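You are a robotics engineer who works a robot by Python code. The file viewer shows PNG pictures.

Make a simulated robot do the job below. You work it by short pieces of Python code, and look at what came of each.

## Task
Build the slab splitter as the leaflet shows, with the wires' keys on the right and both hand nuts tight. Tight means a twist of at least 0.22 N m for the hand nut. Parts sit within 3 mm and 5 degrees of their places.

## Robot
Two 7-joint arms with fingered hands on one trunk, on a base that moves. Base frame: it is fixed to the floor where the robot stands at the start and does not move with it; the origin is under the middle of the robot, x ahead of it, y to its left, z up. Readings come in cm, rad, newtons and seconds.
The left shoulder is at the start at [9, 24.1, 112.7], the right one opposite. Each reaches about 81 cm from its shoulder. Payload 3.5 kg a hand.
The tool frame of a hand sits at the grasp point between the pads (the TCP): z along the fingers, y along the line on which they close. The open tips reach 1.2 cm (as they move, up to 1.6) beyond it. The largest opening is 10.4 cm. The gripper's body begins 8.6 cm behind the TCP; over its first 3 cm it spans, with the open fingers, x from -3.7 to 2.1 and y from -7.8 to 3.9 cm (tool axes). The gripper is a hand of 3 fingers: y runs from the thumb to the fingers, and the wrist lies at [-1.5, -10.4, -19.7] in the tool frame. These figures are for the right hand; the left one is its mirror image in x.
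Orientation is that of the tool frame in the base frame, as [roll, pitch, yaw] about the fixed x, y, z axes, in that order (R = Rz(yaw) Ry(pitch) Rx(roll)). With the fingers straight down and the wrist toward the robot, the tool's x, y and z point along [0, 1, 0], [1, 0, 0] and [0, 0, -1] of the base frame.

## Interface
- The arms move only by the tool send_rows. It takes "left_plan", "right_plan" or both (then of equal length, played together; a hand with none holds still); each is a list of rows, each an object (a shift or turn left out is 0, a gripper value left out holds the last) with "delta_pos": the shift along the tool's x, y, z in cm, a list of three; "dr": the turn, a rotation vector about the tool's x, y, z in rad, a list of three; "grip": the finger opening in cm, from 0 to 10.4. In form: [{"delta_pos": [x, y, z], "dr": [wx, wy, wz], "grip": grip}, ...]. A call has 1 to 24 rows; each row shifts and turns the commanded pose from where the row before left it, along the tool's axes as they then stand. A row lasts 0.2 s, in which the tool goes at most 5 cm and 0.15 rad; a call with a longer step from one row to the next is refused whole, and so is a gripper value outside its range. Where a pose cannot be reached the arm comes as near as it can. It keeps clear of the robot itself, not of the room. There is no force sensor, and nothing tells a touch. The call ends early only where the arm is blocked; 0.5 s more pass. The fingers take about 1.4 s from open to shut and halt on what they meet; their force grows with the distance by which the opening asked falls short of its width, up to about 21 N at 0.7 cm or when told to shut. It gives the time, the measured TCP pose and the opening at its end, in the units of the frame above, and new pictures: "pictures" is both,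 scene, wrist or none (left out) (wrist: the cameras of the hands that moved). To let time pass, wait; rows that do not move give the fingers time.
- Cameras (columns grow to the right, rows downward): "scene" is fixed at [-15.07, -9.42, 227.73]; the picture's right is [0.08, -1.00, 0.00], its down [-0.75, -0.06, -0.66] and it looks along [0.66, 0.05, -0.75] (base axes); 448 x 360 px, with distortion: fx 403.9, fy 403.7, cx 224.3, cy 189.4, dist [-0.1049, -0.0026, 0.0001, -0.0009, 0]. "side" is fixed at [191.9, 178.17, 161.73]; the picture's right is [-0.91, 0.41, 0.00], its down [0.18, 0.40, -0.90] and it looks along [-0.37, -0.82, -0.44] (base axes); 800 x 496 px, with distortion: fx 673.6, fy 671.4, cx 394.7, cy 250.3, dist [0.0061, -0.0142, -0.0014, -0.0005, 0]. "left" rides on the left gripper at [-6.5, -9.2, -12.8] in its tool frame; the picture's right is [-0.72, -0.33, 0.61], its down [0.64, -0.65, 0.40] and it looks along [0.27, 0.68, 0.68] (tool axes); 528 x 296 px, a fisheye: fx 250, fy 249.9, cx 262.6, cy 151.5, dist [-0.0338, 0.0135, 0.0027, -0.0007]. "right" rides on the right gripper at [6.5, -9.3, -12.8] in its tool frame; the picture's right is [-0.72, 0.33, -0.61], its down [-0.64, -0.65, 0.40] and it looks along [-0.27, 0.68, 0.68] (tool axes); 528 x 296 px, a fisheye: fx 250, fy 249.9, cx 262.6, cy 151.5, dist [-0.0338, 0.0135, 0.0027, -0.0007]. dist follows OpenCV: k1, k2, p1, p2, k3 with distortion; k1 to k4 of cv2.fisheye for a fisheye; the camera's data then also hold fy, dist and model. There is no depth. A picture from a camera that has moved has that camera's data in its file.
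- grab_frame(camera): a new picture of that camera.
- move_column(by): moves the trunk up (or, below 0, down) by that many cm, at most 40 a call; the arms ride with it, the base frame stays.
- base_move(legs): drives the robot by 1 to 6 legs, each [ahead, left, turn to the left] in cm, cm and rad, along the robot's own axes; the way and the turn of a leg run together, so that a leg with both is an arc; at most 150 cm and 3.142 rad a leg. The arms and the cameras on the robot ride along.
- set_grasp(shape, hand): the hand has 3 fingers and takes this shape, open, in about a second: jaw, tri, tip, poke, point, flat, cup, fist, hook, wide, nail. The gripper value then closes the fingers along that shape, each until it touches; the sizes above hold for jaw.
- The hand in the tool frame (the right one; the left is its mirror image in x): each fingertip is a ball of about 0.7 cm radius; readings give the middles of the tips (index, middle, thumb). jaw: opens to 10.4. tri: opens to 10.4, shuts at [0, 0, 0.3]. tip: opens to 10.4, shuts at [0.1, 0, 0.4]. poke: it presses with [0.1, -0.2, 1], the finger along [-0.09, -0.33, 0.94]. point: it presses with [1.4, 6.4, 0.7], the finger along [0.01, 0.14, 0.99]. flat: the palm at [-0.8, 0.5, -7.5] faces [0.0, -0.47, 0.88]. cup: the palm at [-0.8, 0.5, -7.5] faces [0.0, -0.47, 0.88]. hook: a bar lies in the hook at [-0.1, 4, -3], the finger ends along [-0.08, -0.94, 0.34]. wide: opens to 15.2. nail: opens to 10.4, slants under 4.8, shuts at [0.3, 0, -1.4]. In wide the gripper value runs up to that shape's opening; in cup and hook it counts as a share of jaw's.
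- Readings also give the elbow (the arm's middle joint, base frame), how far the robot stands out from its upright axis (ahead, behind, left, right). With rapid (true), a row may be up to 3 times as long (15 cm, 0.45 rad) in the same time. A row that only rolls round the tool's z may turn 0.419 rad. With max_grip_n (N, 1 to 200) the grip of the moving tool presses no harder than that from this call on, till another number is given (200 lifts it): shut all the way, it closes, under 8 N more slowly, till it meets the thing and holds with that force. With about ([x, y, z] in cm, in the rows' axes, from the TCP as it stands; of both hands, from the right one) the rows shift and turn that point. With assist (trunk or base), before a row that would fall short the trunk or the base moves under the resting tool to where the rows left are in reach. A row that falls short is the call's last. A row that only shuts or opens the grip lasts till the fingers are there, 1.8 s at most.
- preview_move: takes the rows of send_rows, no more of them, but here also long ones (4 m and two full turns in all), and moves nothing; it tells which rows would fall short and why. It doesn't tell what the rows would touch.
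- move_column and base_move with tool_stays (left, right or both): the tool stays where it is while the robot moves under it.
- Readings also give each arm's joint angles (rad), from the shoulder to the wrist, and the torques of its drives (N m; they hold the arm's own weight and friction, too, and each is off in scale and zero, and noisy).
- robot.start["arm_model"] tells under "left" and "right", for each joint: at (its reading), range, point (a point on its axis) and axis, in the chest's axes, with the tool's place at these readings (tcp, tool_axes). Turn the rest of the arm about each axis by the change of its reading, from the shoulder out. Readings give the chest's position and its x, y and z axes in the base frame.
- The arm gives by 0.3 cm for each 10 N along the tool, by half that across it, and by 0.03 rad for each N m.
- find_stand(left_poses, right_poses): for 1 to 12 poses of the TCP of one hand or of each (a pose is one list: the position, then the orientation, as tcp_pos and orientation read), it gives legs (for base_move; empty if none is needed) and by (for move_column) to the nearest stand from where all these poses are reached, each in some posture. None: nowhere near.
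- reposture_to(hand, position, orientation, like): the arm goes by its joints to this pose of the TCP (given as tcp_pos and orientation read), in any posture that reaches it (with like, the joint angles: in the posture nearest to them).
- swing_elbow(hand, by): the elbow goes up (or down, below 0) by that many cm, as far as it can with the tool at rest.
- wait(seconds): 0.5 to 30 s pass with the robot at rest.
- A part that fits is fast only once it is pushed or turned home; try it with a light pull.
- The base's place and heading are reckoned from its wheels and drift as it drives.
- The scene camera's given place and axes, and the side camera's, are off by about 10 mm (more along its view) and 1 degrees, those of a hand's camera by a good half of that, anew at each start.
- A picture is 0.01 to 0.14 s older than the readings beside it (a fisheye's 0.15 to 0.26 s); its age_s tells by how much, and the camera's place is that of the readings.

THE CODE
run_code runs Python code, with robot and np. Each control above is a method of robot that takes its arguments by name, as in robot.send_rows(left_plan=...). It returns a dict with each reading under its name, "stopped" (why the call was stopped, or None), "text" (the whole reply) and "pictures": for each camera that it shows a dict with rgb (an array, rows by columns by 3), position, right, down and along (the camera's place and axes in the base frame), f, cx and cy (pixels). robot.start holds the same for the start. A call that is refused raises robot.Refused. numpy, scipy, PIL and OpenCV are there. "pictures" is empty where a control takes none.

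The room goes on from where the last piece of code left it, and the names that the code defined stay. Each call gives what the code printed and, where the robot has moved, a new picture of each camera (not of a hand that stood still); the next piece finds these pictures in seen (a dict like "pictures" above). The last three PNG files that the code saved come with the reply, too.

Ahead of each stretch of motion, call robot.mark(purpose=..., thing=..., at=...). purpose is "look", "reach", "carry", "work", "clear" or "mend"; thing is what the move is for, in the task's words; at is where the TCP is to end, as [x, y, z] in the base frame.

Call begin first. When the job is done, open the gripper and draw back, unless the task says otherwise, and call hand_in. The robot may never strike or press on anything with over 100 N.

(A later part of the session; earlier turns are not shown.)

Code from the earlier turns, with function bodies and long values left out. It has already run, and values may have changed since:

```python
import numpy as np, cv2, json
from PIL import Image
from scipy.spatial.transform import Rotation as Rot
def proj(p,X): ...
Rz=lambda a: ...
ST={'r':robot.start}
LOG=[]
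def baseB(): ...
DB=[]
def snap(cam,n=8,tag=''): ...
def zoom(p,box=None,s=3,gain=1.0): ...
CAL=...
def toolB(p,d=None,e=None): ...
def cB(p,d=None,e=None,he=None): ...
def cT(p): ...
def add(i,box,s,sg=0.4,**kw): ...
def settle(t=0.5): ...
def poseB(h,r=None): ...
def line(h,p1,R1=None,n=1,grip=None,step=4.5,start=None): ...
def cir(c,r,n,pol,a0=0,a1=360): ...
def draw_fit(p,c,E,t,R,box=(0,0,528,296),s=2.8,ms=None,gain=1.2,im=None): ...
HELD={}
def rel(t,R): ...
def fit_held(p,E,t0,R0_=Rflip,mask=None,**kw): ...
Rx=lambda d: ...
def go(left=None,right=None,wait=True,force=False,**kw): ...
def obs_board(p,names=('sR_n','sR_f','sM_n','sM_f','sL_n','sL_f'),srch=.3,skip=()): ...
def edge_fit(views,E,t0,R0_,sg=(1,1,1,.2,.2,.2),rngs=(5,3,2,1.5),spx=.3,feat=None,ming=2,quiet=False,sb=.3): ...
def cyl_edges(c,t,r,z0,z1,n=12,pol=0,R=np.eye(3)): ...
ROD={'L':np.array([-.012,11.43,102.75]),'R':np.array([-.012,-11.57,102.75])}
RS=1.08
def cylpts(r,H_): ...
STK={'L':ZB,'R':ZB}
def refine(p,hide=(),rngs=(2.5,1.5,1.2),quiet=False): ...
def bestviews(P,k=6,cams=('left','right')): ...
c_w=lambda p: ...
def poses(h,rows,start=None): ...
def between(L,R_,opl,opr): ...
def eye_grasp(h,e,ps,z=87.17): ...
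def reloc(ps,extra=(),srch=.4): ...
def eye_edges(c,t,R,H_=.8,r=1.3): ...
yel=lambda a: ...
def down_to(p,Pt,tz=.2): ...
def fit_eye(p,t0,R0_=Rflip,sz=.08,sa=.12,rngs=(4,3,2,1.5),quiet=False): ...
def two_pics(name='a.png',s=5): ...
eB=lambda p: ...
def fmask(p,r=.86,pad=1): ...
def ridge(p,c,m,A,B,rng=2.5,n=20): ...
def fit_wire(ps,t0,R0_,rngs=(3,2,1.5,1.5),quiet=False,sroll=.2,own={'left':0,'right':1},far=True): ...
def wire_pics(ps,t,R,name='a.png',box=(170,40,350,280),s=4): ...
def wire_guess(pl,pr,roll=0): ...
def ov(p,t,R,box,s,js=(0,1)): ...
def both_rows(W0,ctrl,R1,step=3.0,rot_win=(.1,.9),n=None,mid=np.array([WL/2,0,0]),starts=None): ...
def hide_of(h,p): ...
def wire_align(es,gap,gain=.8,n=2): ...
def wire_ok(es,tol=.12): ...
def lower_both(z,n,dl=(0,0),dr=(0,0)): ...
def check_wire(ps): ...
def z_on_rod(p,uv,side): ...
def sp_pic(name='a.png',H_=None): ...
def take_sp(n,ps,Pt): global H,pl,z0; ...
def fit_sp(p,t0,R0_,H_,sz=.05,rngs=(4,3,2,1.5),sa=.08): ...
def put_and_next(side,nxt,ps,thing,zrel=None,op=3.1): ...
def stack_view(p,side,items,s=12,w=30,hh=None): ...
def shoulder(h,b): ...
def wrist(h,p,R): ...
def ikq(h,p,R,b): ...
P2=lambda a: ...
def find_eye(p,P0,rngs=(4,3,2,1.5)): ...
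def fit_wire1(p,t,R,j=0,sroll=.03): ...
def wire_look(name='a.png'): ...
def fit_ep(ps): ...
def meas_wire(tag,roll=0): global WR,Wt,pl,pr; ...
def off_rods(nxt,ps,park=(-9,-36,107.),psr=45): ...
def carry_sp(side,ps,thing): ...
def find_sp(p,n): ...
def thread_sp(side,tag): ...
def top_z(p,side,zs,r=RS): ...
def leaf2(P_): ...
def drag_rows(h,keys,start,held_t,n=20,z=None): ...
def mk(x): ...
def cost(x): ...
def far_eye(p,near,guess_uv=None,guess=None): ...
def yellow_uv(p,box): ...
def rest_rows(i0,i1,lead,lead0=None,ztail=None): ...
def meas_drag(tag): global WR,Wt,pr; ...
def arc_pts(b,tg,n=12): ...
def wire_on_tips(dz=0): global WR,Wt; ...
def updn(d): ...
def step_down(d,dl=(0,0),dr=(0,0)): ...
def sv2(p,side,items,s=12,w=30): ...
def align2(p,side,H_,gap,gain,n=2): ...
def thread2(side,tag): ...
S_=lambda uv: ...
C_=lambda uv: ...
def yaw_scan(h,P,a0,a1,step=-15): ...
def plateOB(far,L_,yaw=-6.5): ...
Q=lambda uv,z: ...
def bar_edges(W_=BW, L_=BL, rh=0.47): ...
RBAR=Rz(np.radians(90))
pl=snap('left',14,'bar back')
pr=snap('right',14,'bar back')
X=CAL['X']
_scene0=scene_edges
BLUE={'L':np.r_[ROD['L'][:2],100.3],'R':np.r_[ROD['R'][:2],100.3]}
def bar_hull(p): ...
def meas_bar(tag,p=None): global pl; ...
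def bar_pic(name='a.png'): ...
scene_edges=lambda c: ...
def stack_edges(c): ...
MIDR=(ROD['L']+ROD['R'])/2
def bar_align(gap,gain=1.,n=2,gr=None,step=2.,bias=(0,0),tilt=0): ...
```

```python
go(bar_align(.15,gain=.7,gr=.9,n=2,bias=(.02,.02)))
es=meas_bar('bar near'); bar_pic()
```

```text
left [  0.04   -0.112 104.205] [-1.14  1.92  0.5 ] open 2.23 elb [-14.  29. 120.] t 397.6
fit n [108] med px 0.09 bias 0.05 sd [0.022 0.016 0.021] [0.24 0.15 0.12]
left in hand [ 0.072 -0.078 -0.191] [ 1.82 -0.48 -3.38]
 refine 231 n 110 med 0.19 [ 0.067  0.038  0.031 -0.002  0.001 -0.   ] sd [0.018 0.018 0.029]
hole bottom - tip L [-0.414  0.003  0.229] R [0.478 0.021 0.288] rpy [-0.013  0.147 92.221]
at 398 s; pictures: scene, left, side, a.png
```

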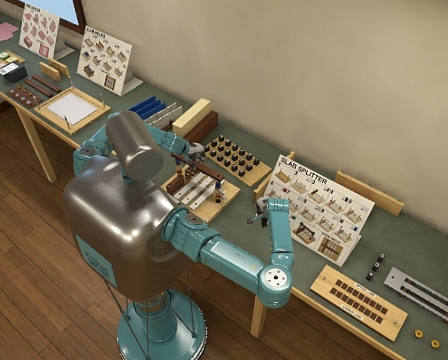

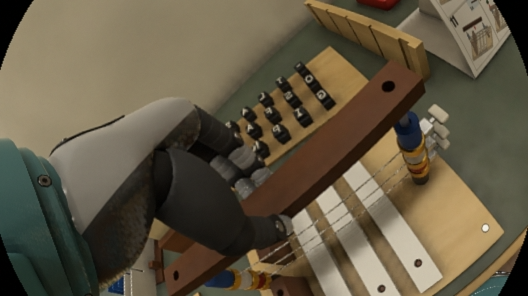

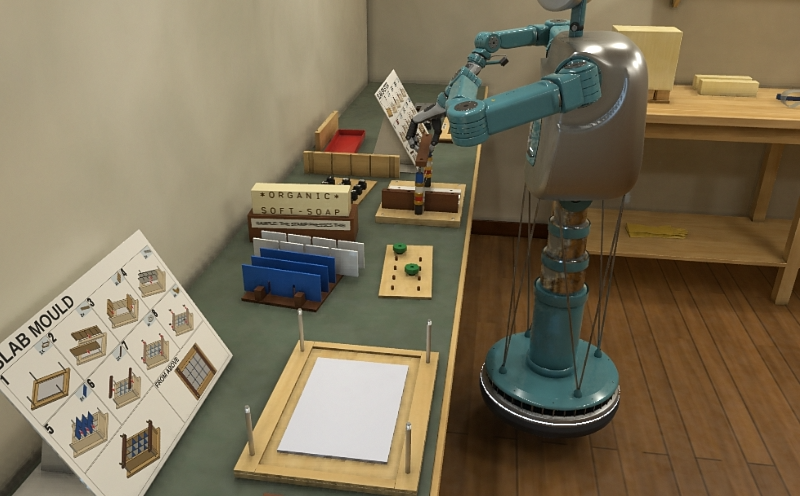

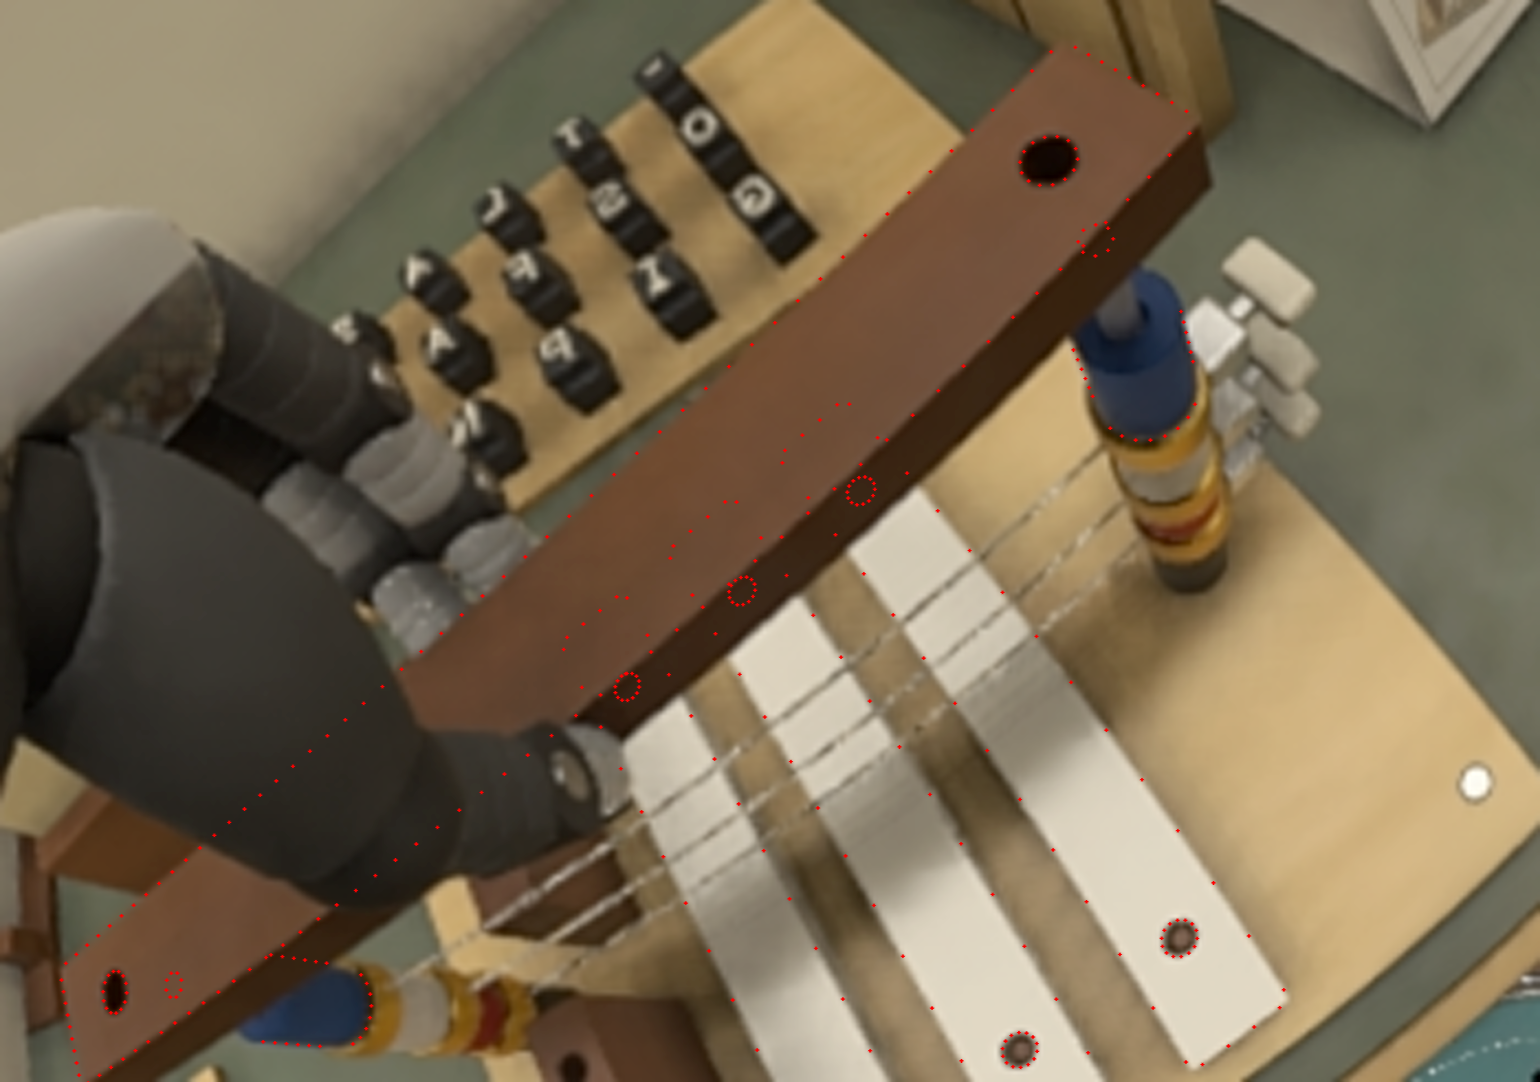

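```python
for p in DB[-8:]:
    if p['cam']=='left': print(p['id'],p['tag'],p['r']['time_s'],p['r']['left_fingertips'],p['r']['left_opening'])
settle(1.0)
es=meas_bar('bar near b'); print(ST['r']['left_fingertips'],ST['r']['time_s']); bar_pic()
```

```text
225 bar hover 382.8 [[-0.6, 2.99, 0.35], [1.06, 2.96, 0.35], [-0.04, -3.21, 0.31]] 4.53
226 bar held 386.6 [[-0.59, 1.83, 0.37], [1.15, 1.79, 0.39], [-0.06, -2.14, 0.33]] 2.24
227 bar out 391.4 [[-0.59, 1.83, 0.37], [1.15, 1.79, 0.39], [-0.04, -2.13, 0.38]] 2.2
228 bar back 394.9 [[-0.59, 1.83, 0.37], [1.15, 1.79, 0.39], [-0.04, -2.13, 0.38]] 2.2
230 bar over 396.4 [[-0.42, 1.79, 0.34], [1.01, 1.7, 0.3], [-0.18, -2.05, 0.28]] 2.22
231 bar near 397.6 [[-0.42, 1.79, 0.34], [1.01, 1.7, 0.3], [-0.1, -2.04, 0.36]] 2.23
fit n [23] med px 0.26 bias 0.00 sd [0.077 0.064 0.084] [0.59 0.46 0.36]
left in hand [ 0.267 -0.239 -0.135] [ 1.79 -0.56 -3.8 ]
 refine 232 n 106 med 0.20 [ 0.066  0.023  0.04  -0.001  0.001 -0.   ] sd [0.019 0.019 0.03 ]
hole bottom - tip L [-0.658  0.188  0.155] R [0.398 0.212 0.232] rpy [-0.038  0.192 92.633]
[[-0.42, 1.79, 0.34], [1.05, 1.86, 0.26], [0.0, -2.05, 0.29]] 398.6
at 399 s; pictures: scene, side, a.png
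```

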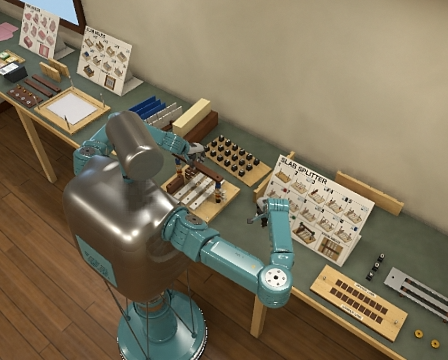

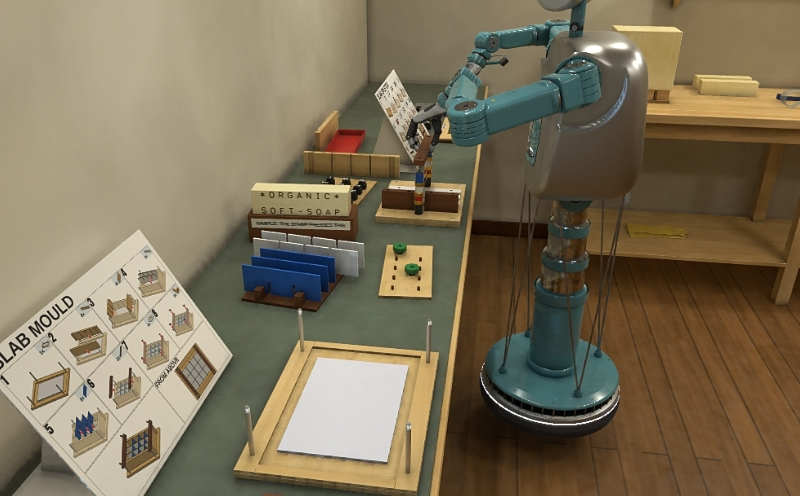

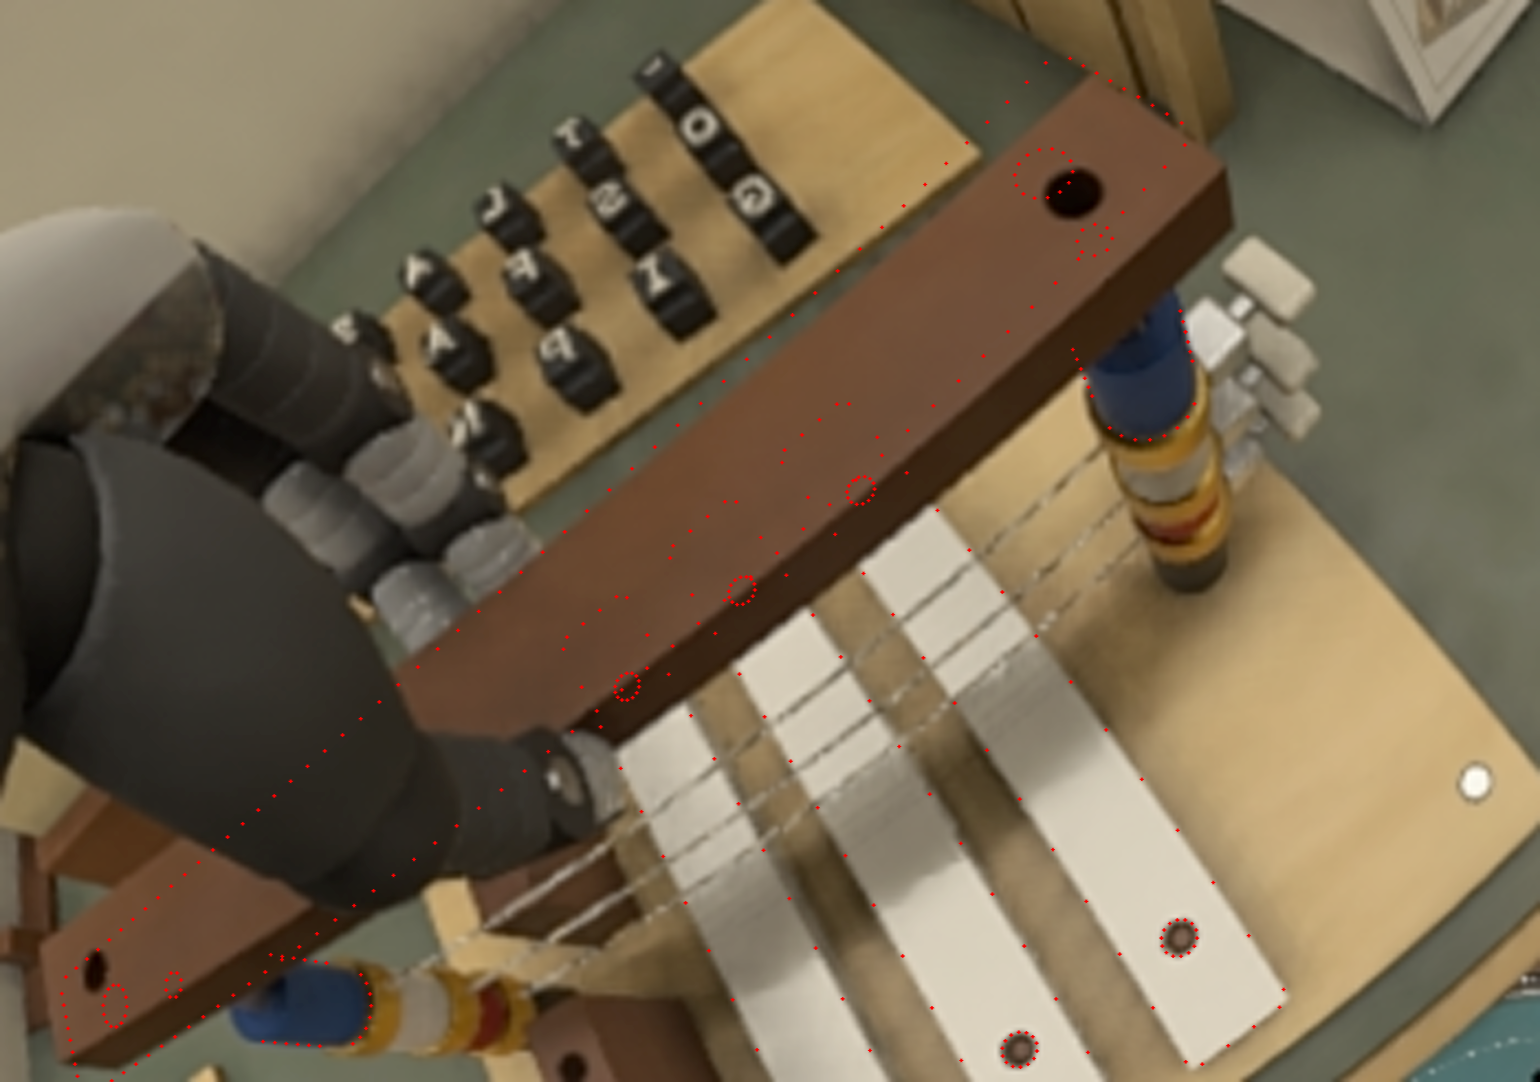

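```python
def bar_holes(p,srch=22):
    """find both holes as dark spots near their last places; return the in-hand pose"""
    c=cT(p); t,R=HELD['left']; g=cv2.GaussianBlur(p['rgb'].astype(float).sum(2),(0,0),1.3); out=[]
    for x,rad in((11.5,12),(-11.5,16)):
        u=proj(c,[t+R@[x,0,0]])[0]; d=g-cv2.GaussianBlur(g,(0,0),4); Y,Xg=np.mgrid[:g.shape[0],:g.shape[1]]; d=np.where(np.hypot(Xg-u[0],Y-u[1])<rad,g+d,1e9); y,x_=np.unravel_index(np.argmin(d),d.shape); out.append(np.array([x_,y],float))
    return out
def refit_bar(p,quiet=False):
    t0,R0_=HELD['left']; best=None; m=fmask(p); c=cT(p)
    for dy in(0,-1.6,1.6,-3.2,3.2):
        t,R=edge_fit([(p,c,m)],bar_edges(),t0,R0_@Rz(np.radians(dy)),sg=(.3,.2,.12,.03,.03,.03),rngs=(5,3,1.5,1.2),quiet=True); n=(np.abs(edge_fit.r)<.4).sum()
        if best is None or n>best[0]: best=(n,t,R)
        if n>95: break
    HELD['left']=best[1:]
    if not quiet: print('n',best[0],'in hand',*rel(*best[1:]))
refit_bar(pl)
for i in range(4):
    p=snap('left',3,'bar watch'); refit_bar(p); print('   ',p['r']['time_s'],p['r']['left_fingertips'])
```

```text
n 111 in hand [ 0.108 -0.074 -0.16 ] [ 1.58  1.59 -1.17]
n 111 in hand [ 0.104 -0.071 -0.155] [ 1.52  1.63 -1.2 ]
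    398.6 [[-0.42, 1.79, 0.34], [1.05, 1.86, 0.26], [0.0, -2.05, 0.29]]
n 111 in hand [ 0.106 -0.073 -0.159] [ 1.57  1.61 -1.18]
    398.6 [[-0.42, 1.79, 0.34], [1.05, 1.86, 0.26], [0.0, -2.05, 0.29]]
n 110 in hand [ 0.104 -0.073 -0.159] [ 1.57  1.62 -1.19]
    398.6 [[-0.42, 1.79, 0.34], [1.05, 1.86, 0.26], [0.0, -2.05, 0.29]]
n 111 in hand [ 0.103 -0.07  -0.154] [ 1.53  1.64 -1.2 ]
    398.6 [[-0.42, 1.79, 0.34], [1.05, 1.86, 0.26], [0.0, -2.05, 0.29]]
at 399 s; pictures: none, as the robot has not moved
```

```python
def meas_bar(tag,p=None):
    global pl
    pl=p or snap('left',16,tag); refit_bar(pl)
    o=refine(pl,bar_hull(pl)); P_,R_=toolB(pl); t,R=HELD['left']; es=[P_+R_@(t+R@[x,0,-1.4])-ROD[s] for s,x in(('L',11.5),('R',-11.5))]
    print('hole bottom - tip L',es[0],'R',es[1],'rpy',Rot.from_matrix(R_@R).as_euler('xyz',degrees=True)); meas_bar.o=o; return es
es=meas_bar('bar near c'); bar_pic()
ps_=snap('side',16,'bar near side'); Image.fromarray(zoom(ps_,(395,115,455,200),14,1.3)).save('b.png')
print([ (r if isinstance(r,str) else {k:r[k] for k in r if k in('time_s','left_opening')}) for r in LOG[-3:]])
```

```text
n 111 in hand [ 0.105 -0.072 -0.157] [ 1.55  1.62 -1.19]
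 refine 237 n 103 med 0.20 [ 0.064  0.013  0.045 -0.001  0.001 -0.   ] sd [0.019 0.021 0.03 ]
hole bottom - tip L [0.026 0.072 0.637] R [ 0.05   0.087 -0.187] rpy [-0.294 -2.055 90.059]
[{'time_s': 397.1, 'left_opening': 2.24}, {'time_s': 397.6, 'left_opening': 2.23}, {'time_s': 398.6, 'left_opening': 2.25}]
at 399 s; pictures: a.png, b.png
```

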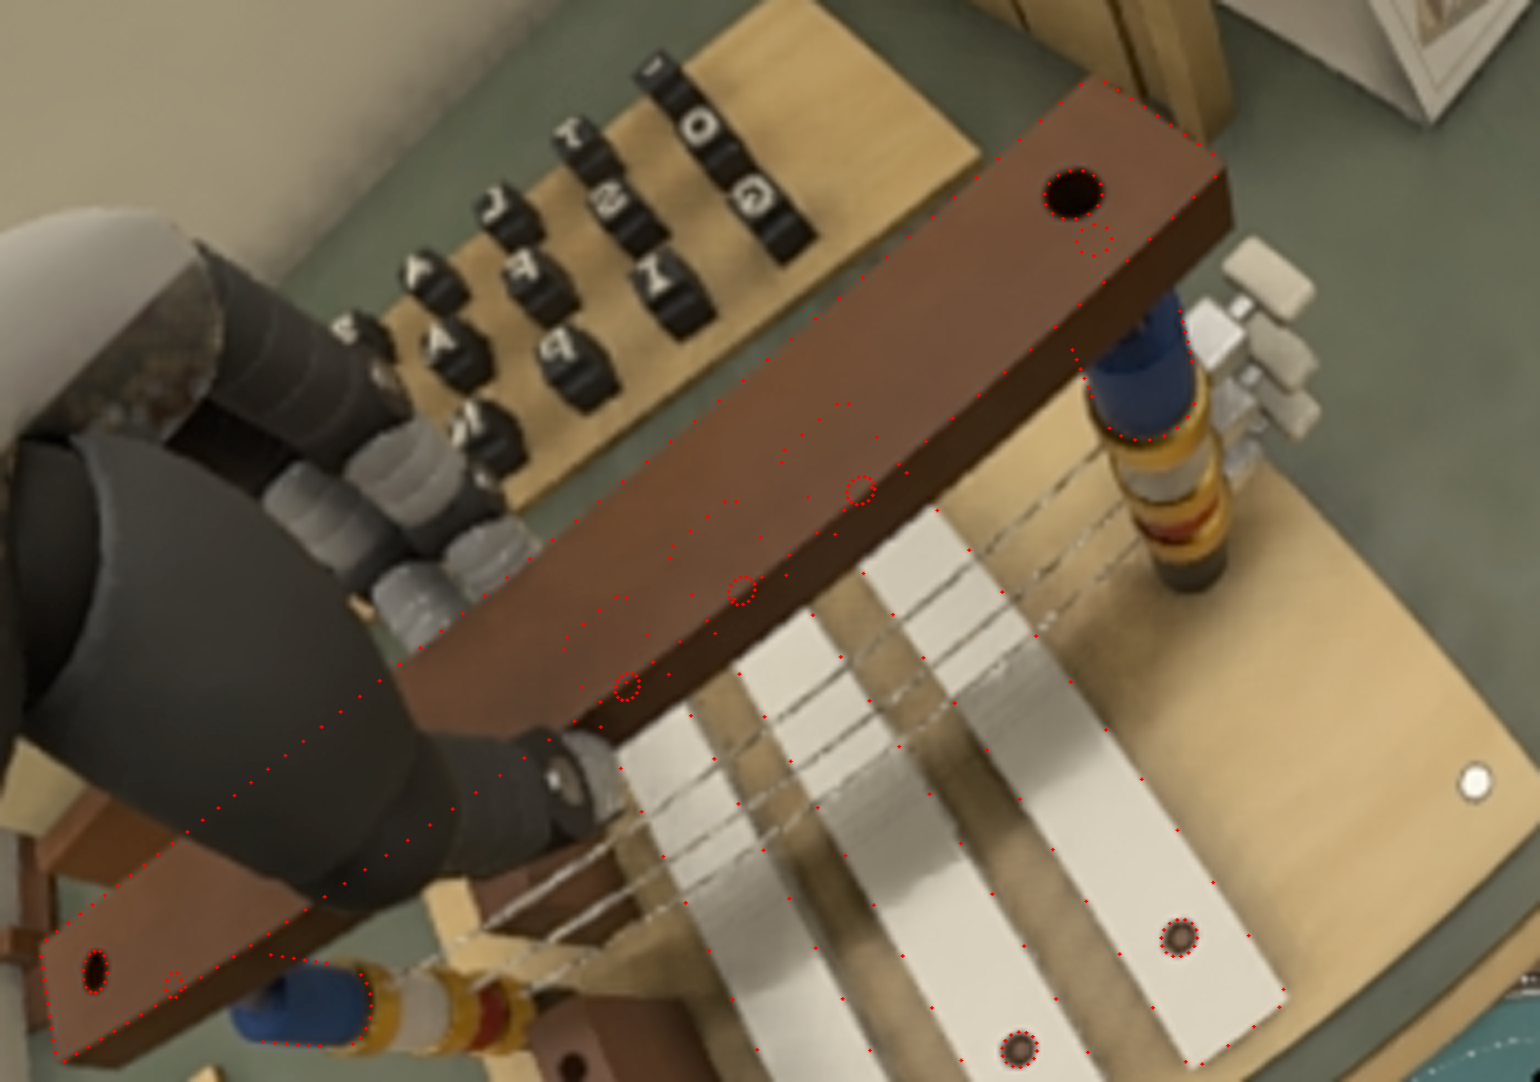

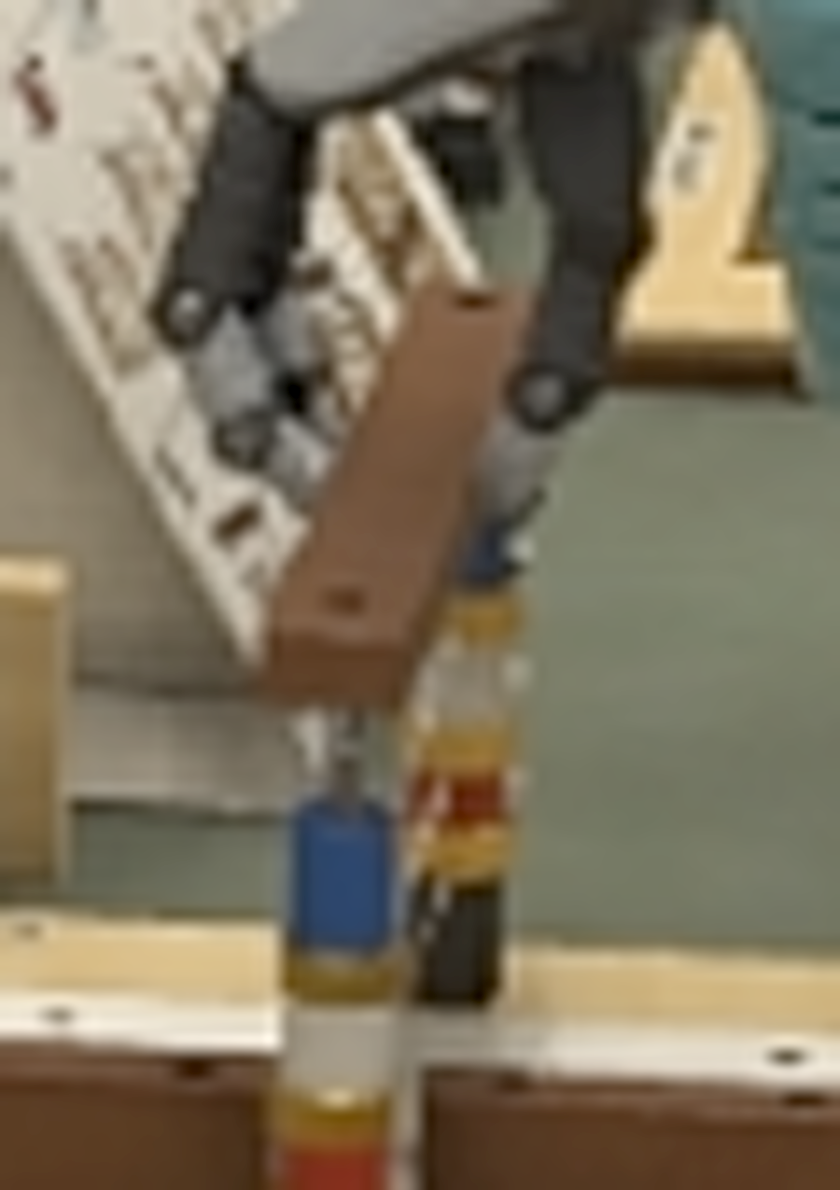

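```python
za=poseB('left')[0][2]
go(bar_align(-.48,gain=.4,gr=.8,n=3,bias=(.02,.03)))
print('went',za-poseB('left')[0][2]); es=meas_bar('bar in'); bar_pic()
```

```text
left [  0.068  -0.159 103.554] [-1.07  1.91 -1.26] open 2.14 elb [-14.  30. 119.] t 400.2
went 0.6388263138590986
n 108 in hand [ 0.12  -0.098 -0.163] [ 1.42  1.38 -0.65]
 refine 239 n 92 med 0.17 [ 0.028  0.012  0.02  -0.001  0.001 -0.001] sd [0.018 0.02  0.028]
hole bottom - tip L [ 0.134  0.051 -0.408] R [-0.06   0.052 -0.439] rpy [-0.399 -0.076 89.516]
at 400 s; pictures: scene, left, side, a.png
```

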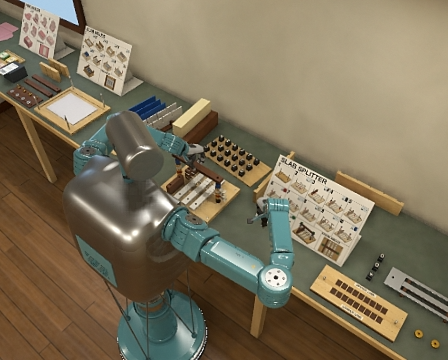

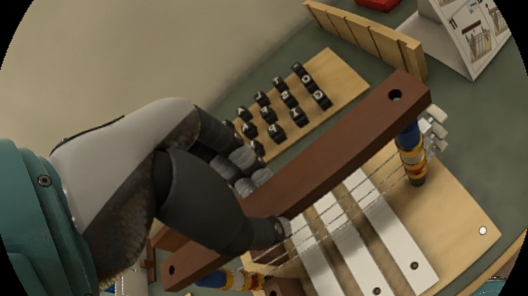

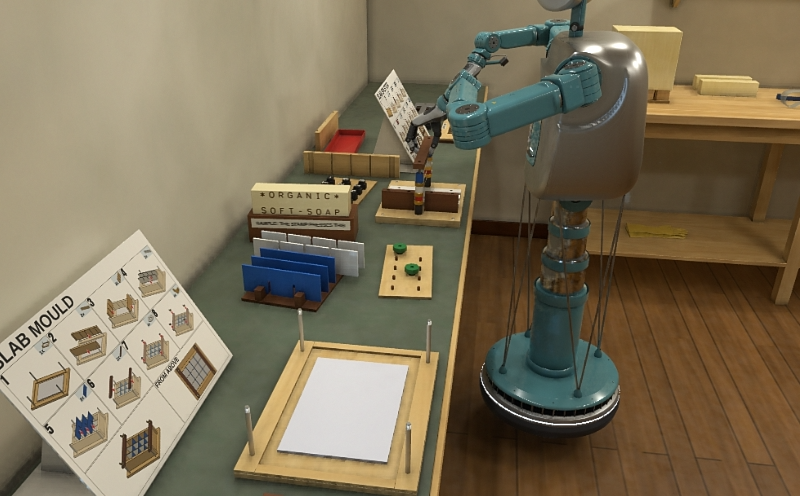

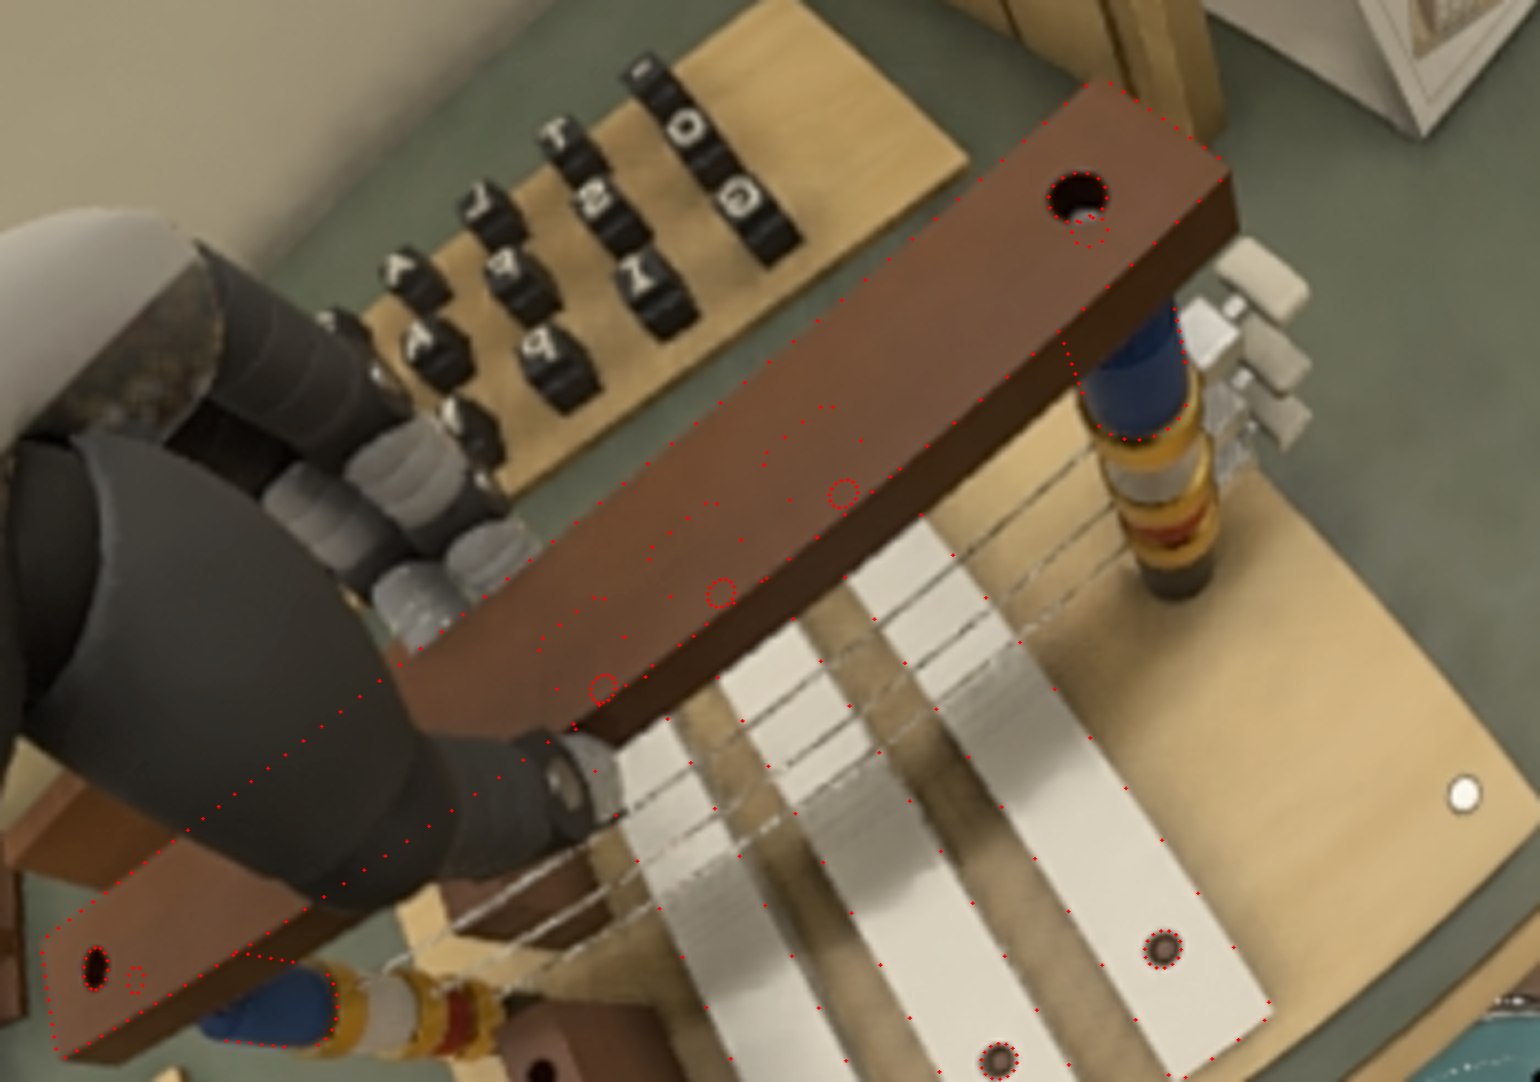

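```python
za=poseB('left')[0][2]
go(bar_align(-1.3,gain=.4,gr=.8,n=3,bias=(.0,.03)))
print('went',za-poseB('left')[0][2]); es=meas_bar('bar in2'); bar_pic()
```

```text
left [  0.125  -0.105 102.649] [-0.78  1.66 -1.48] open 2.14 elb [-14.  30. 119.] t 401.8
went 0.9046770133505788
n 100 in hand [ 0.1   -0.113 -0.137] [ 1.12  2.13 -0.49]
 refine 240 n 87 med 0.19 [-0.011 -0.011  0.043 -0.     0.001 -0.001] sd [0.017 0.02  0.027]
hole bottom - tip L [ 0.107  0.082 -1.185] R [-0.032  0.084 -1.457] rpy [-0.484 -0.677 89.654]
at 402 s; pictures: scene, left, side, a.png
```

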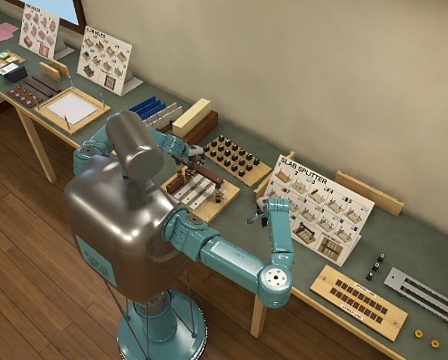

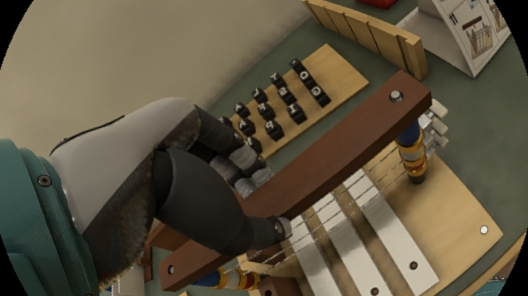

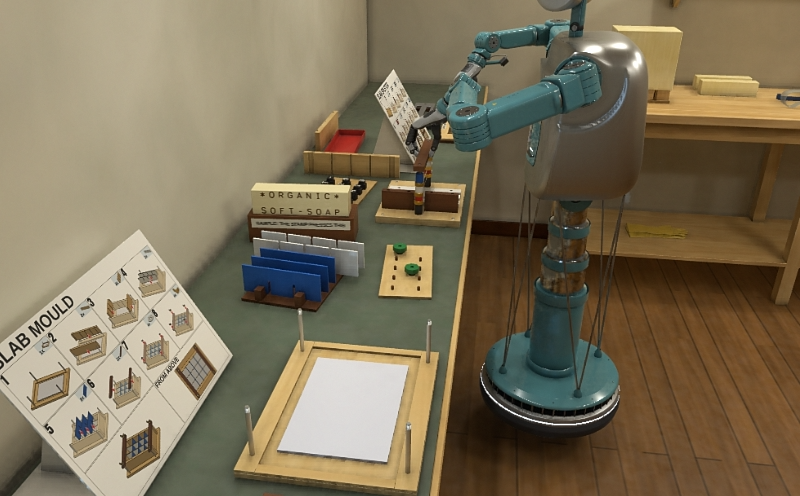

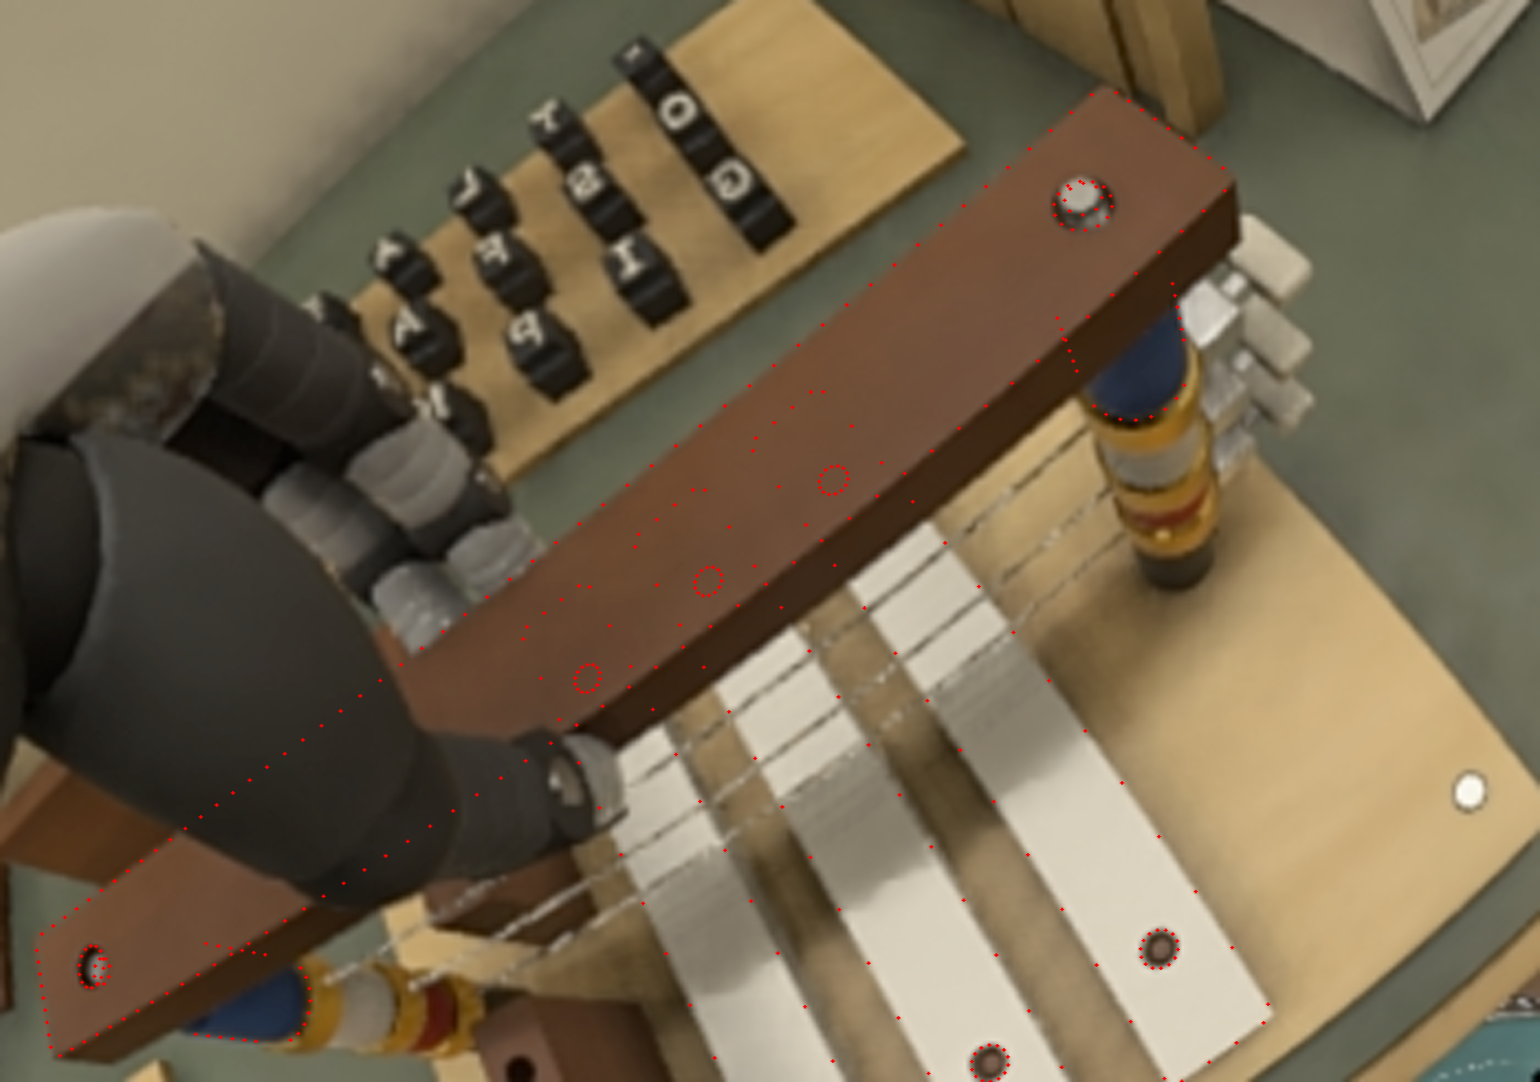

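```python
za=poseB('left')[0][2]
go(bar_align(-2.55,gain=.4,gr=.8,n=3,bias=(.0,.03)))
print('went',za-poseB('left')[0][2]); es=meas_bar('bar seat'); bar_pic()
```

```text
left [  0.074  -0.21  101.731] [-0.43  1.55 -1.95] open 2.14 elb [-14.  30. 118.] t 403.3
went 0.9180676023593151
n 93 in hand [ 0.127 -0.085 -0.194] [ 2.15  1.79 -0.59]
 refine 241 n 77 med 0.19 [ 0.024  0.039  0.027  0.     0.    -0.   ] sd [0.02  0.02  0.029]
hole bottom - tip L [-0.008  0.032 -2.26 ] R [ 0.042  0.032 -2.198] rpy [ 0.613  0.154 90.125]
at 403 s; pictures: scene, left, side, a.png
```

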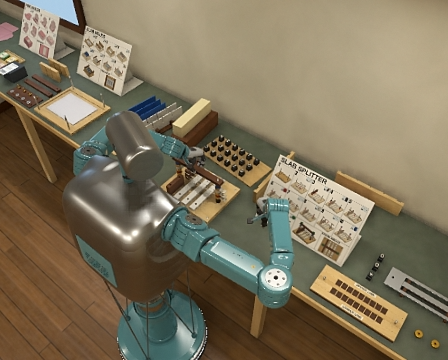

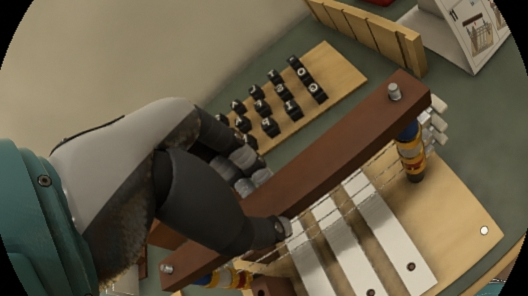

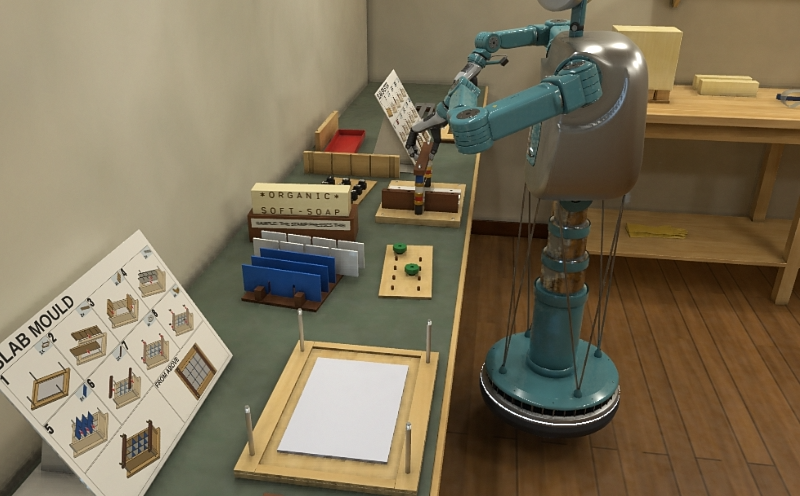

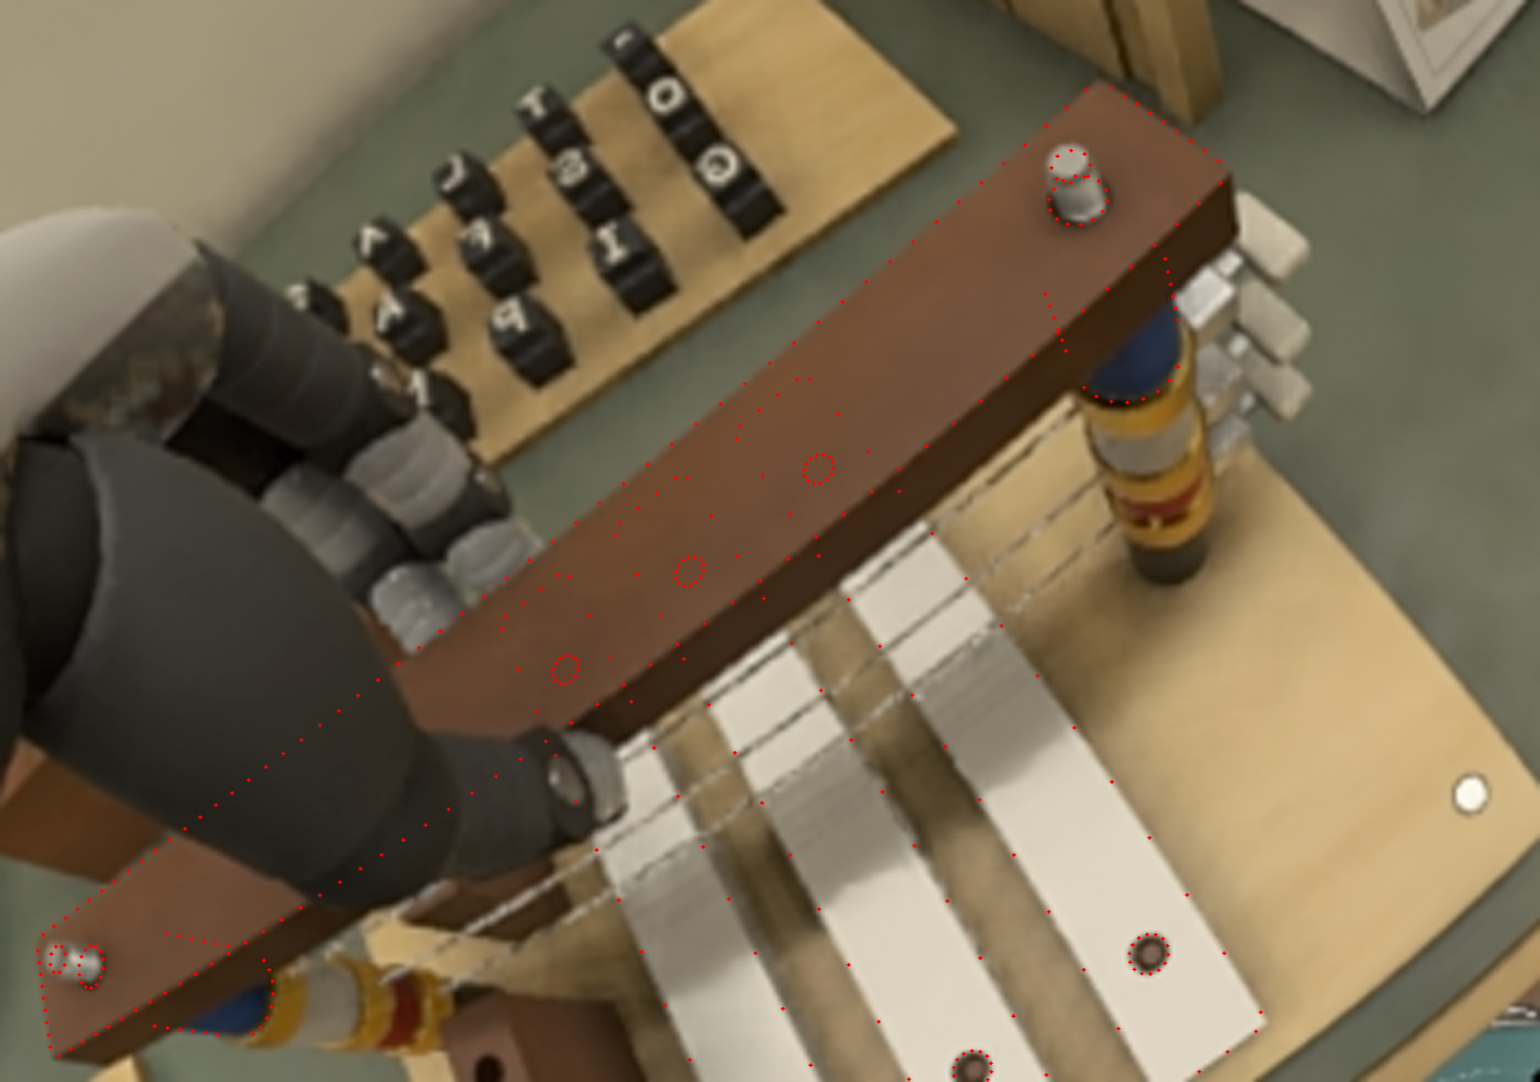

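```python
for n in('green1','green2'):
    print(n,X[n]); [print('  ',a) for a in bestviews(X[n],k=8)]
def crop(p,P,w=26,s=11):
    u=proj(cB(p),[P])[0].astype(int); im=np.pad(p['rgb'],((w,w),(w,w),(0,0))); return zoom({'rgb':im[u[1]:u[1]+2*w,u[0]:u[0]+2*w]},None,s,1.3)
v1=[DB[a[1]] for a in bestviews(X['green1'],k=3)]; v2=[DB[a[1]] for a in bestviews(X['green2'],k=3)]
Image.fromarray(np.vstack([np.hstack([crop(p,X['green1']-[0,0,.7],36,7) for p in v1]),np.hstack([crop(p,X['green2']-[0,0,.7],36,7) for p in v2])])).save('a.png')
Image.fromarray(zoom(ps_,(385,235,430,285),22,1.3)).save('b.png')
```

```text
green1 [ 1.974 34.766 88.683]
   (np.float64(13.3), 151, 'left', 'white1 held', array([465., 214.]))
   (np.float64(15.5), 60, 'left', 'black1 grip', array([348., 186.]))
   (np.float64(16.0), 150, 'left', 'white1 hover', array([463., 232.]))
   (np.float64(16.6), 103, 'left', 'red1 held', array([519.,  95.]))
   (np.float64(18.6), 59, 'left', 'black1 hover', array([364., 200.]))
   (np.float64(18.8), 102, 'left', 'red1 hover', array([510., 119.]))
   (np.float64(19.4), 214, 'left', 'blue1 held', array([307., 106.]))
   (np.float64(21.5), 213, 'left', 'blue1 hover', array([321., 125.]))
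green2 [-2.492 45.704 88.687]
   (np.float64(13.1), 103, 'left', 'red1 held', array([379., 244.]))
   (np.float64(14.8), 110, 'left', 'red2 held', array([386., 132.]))
   (np.float64(15.9), 102, 'left', 'red1 hover', array([387., 247.]))
   (np.float64(16.1), 151, 'left', 'white1 held', array([268., 282.]))
   (np.float64(17.2), 107, 'left', 'red2 hover', array([403., 157.]))
   (np.float64(17.5), 70, 'left', 'black2 held', array([320., 148.]))
   (np.float64(20.0), 68, 'left', 'black2 hover', array([339., 167.]))
   (np.float64(20.9), 52, 'left', 'fB low', array([492.,  53.]))
at 403 s; pictures: a.png, b.png
```

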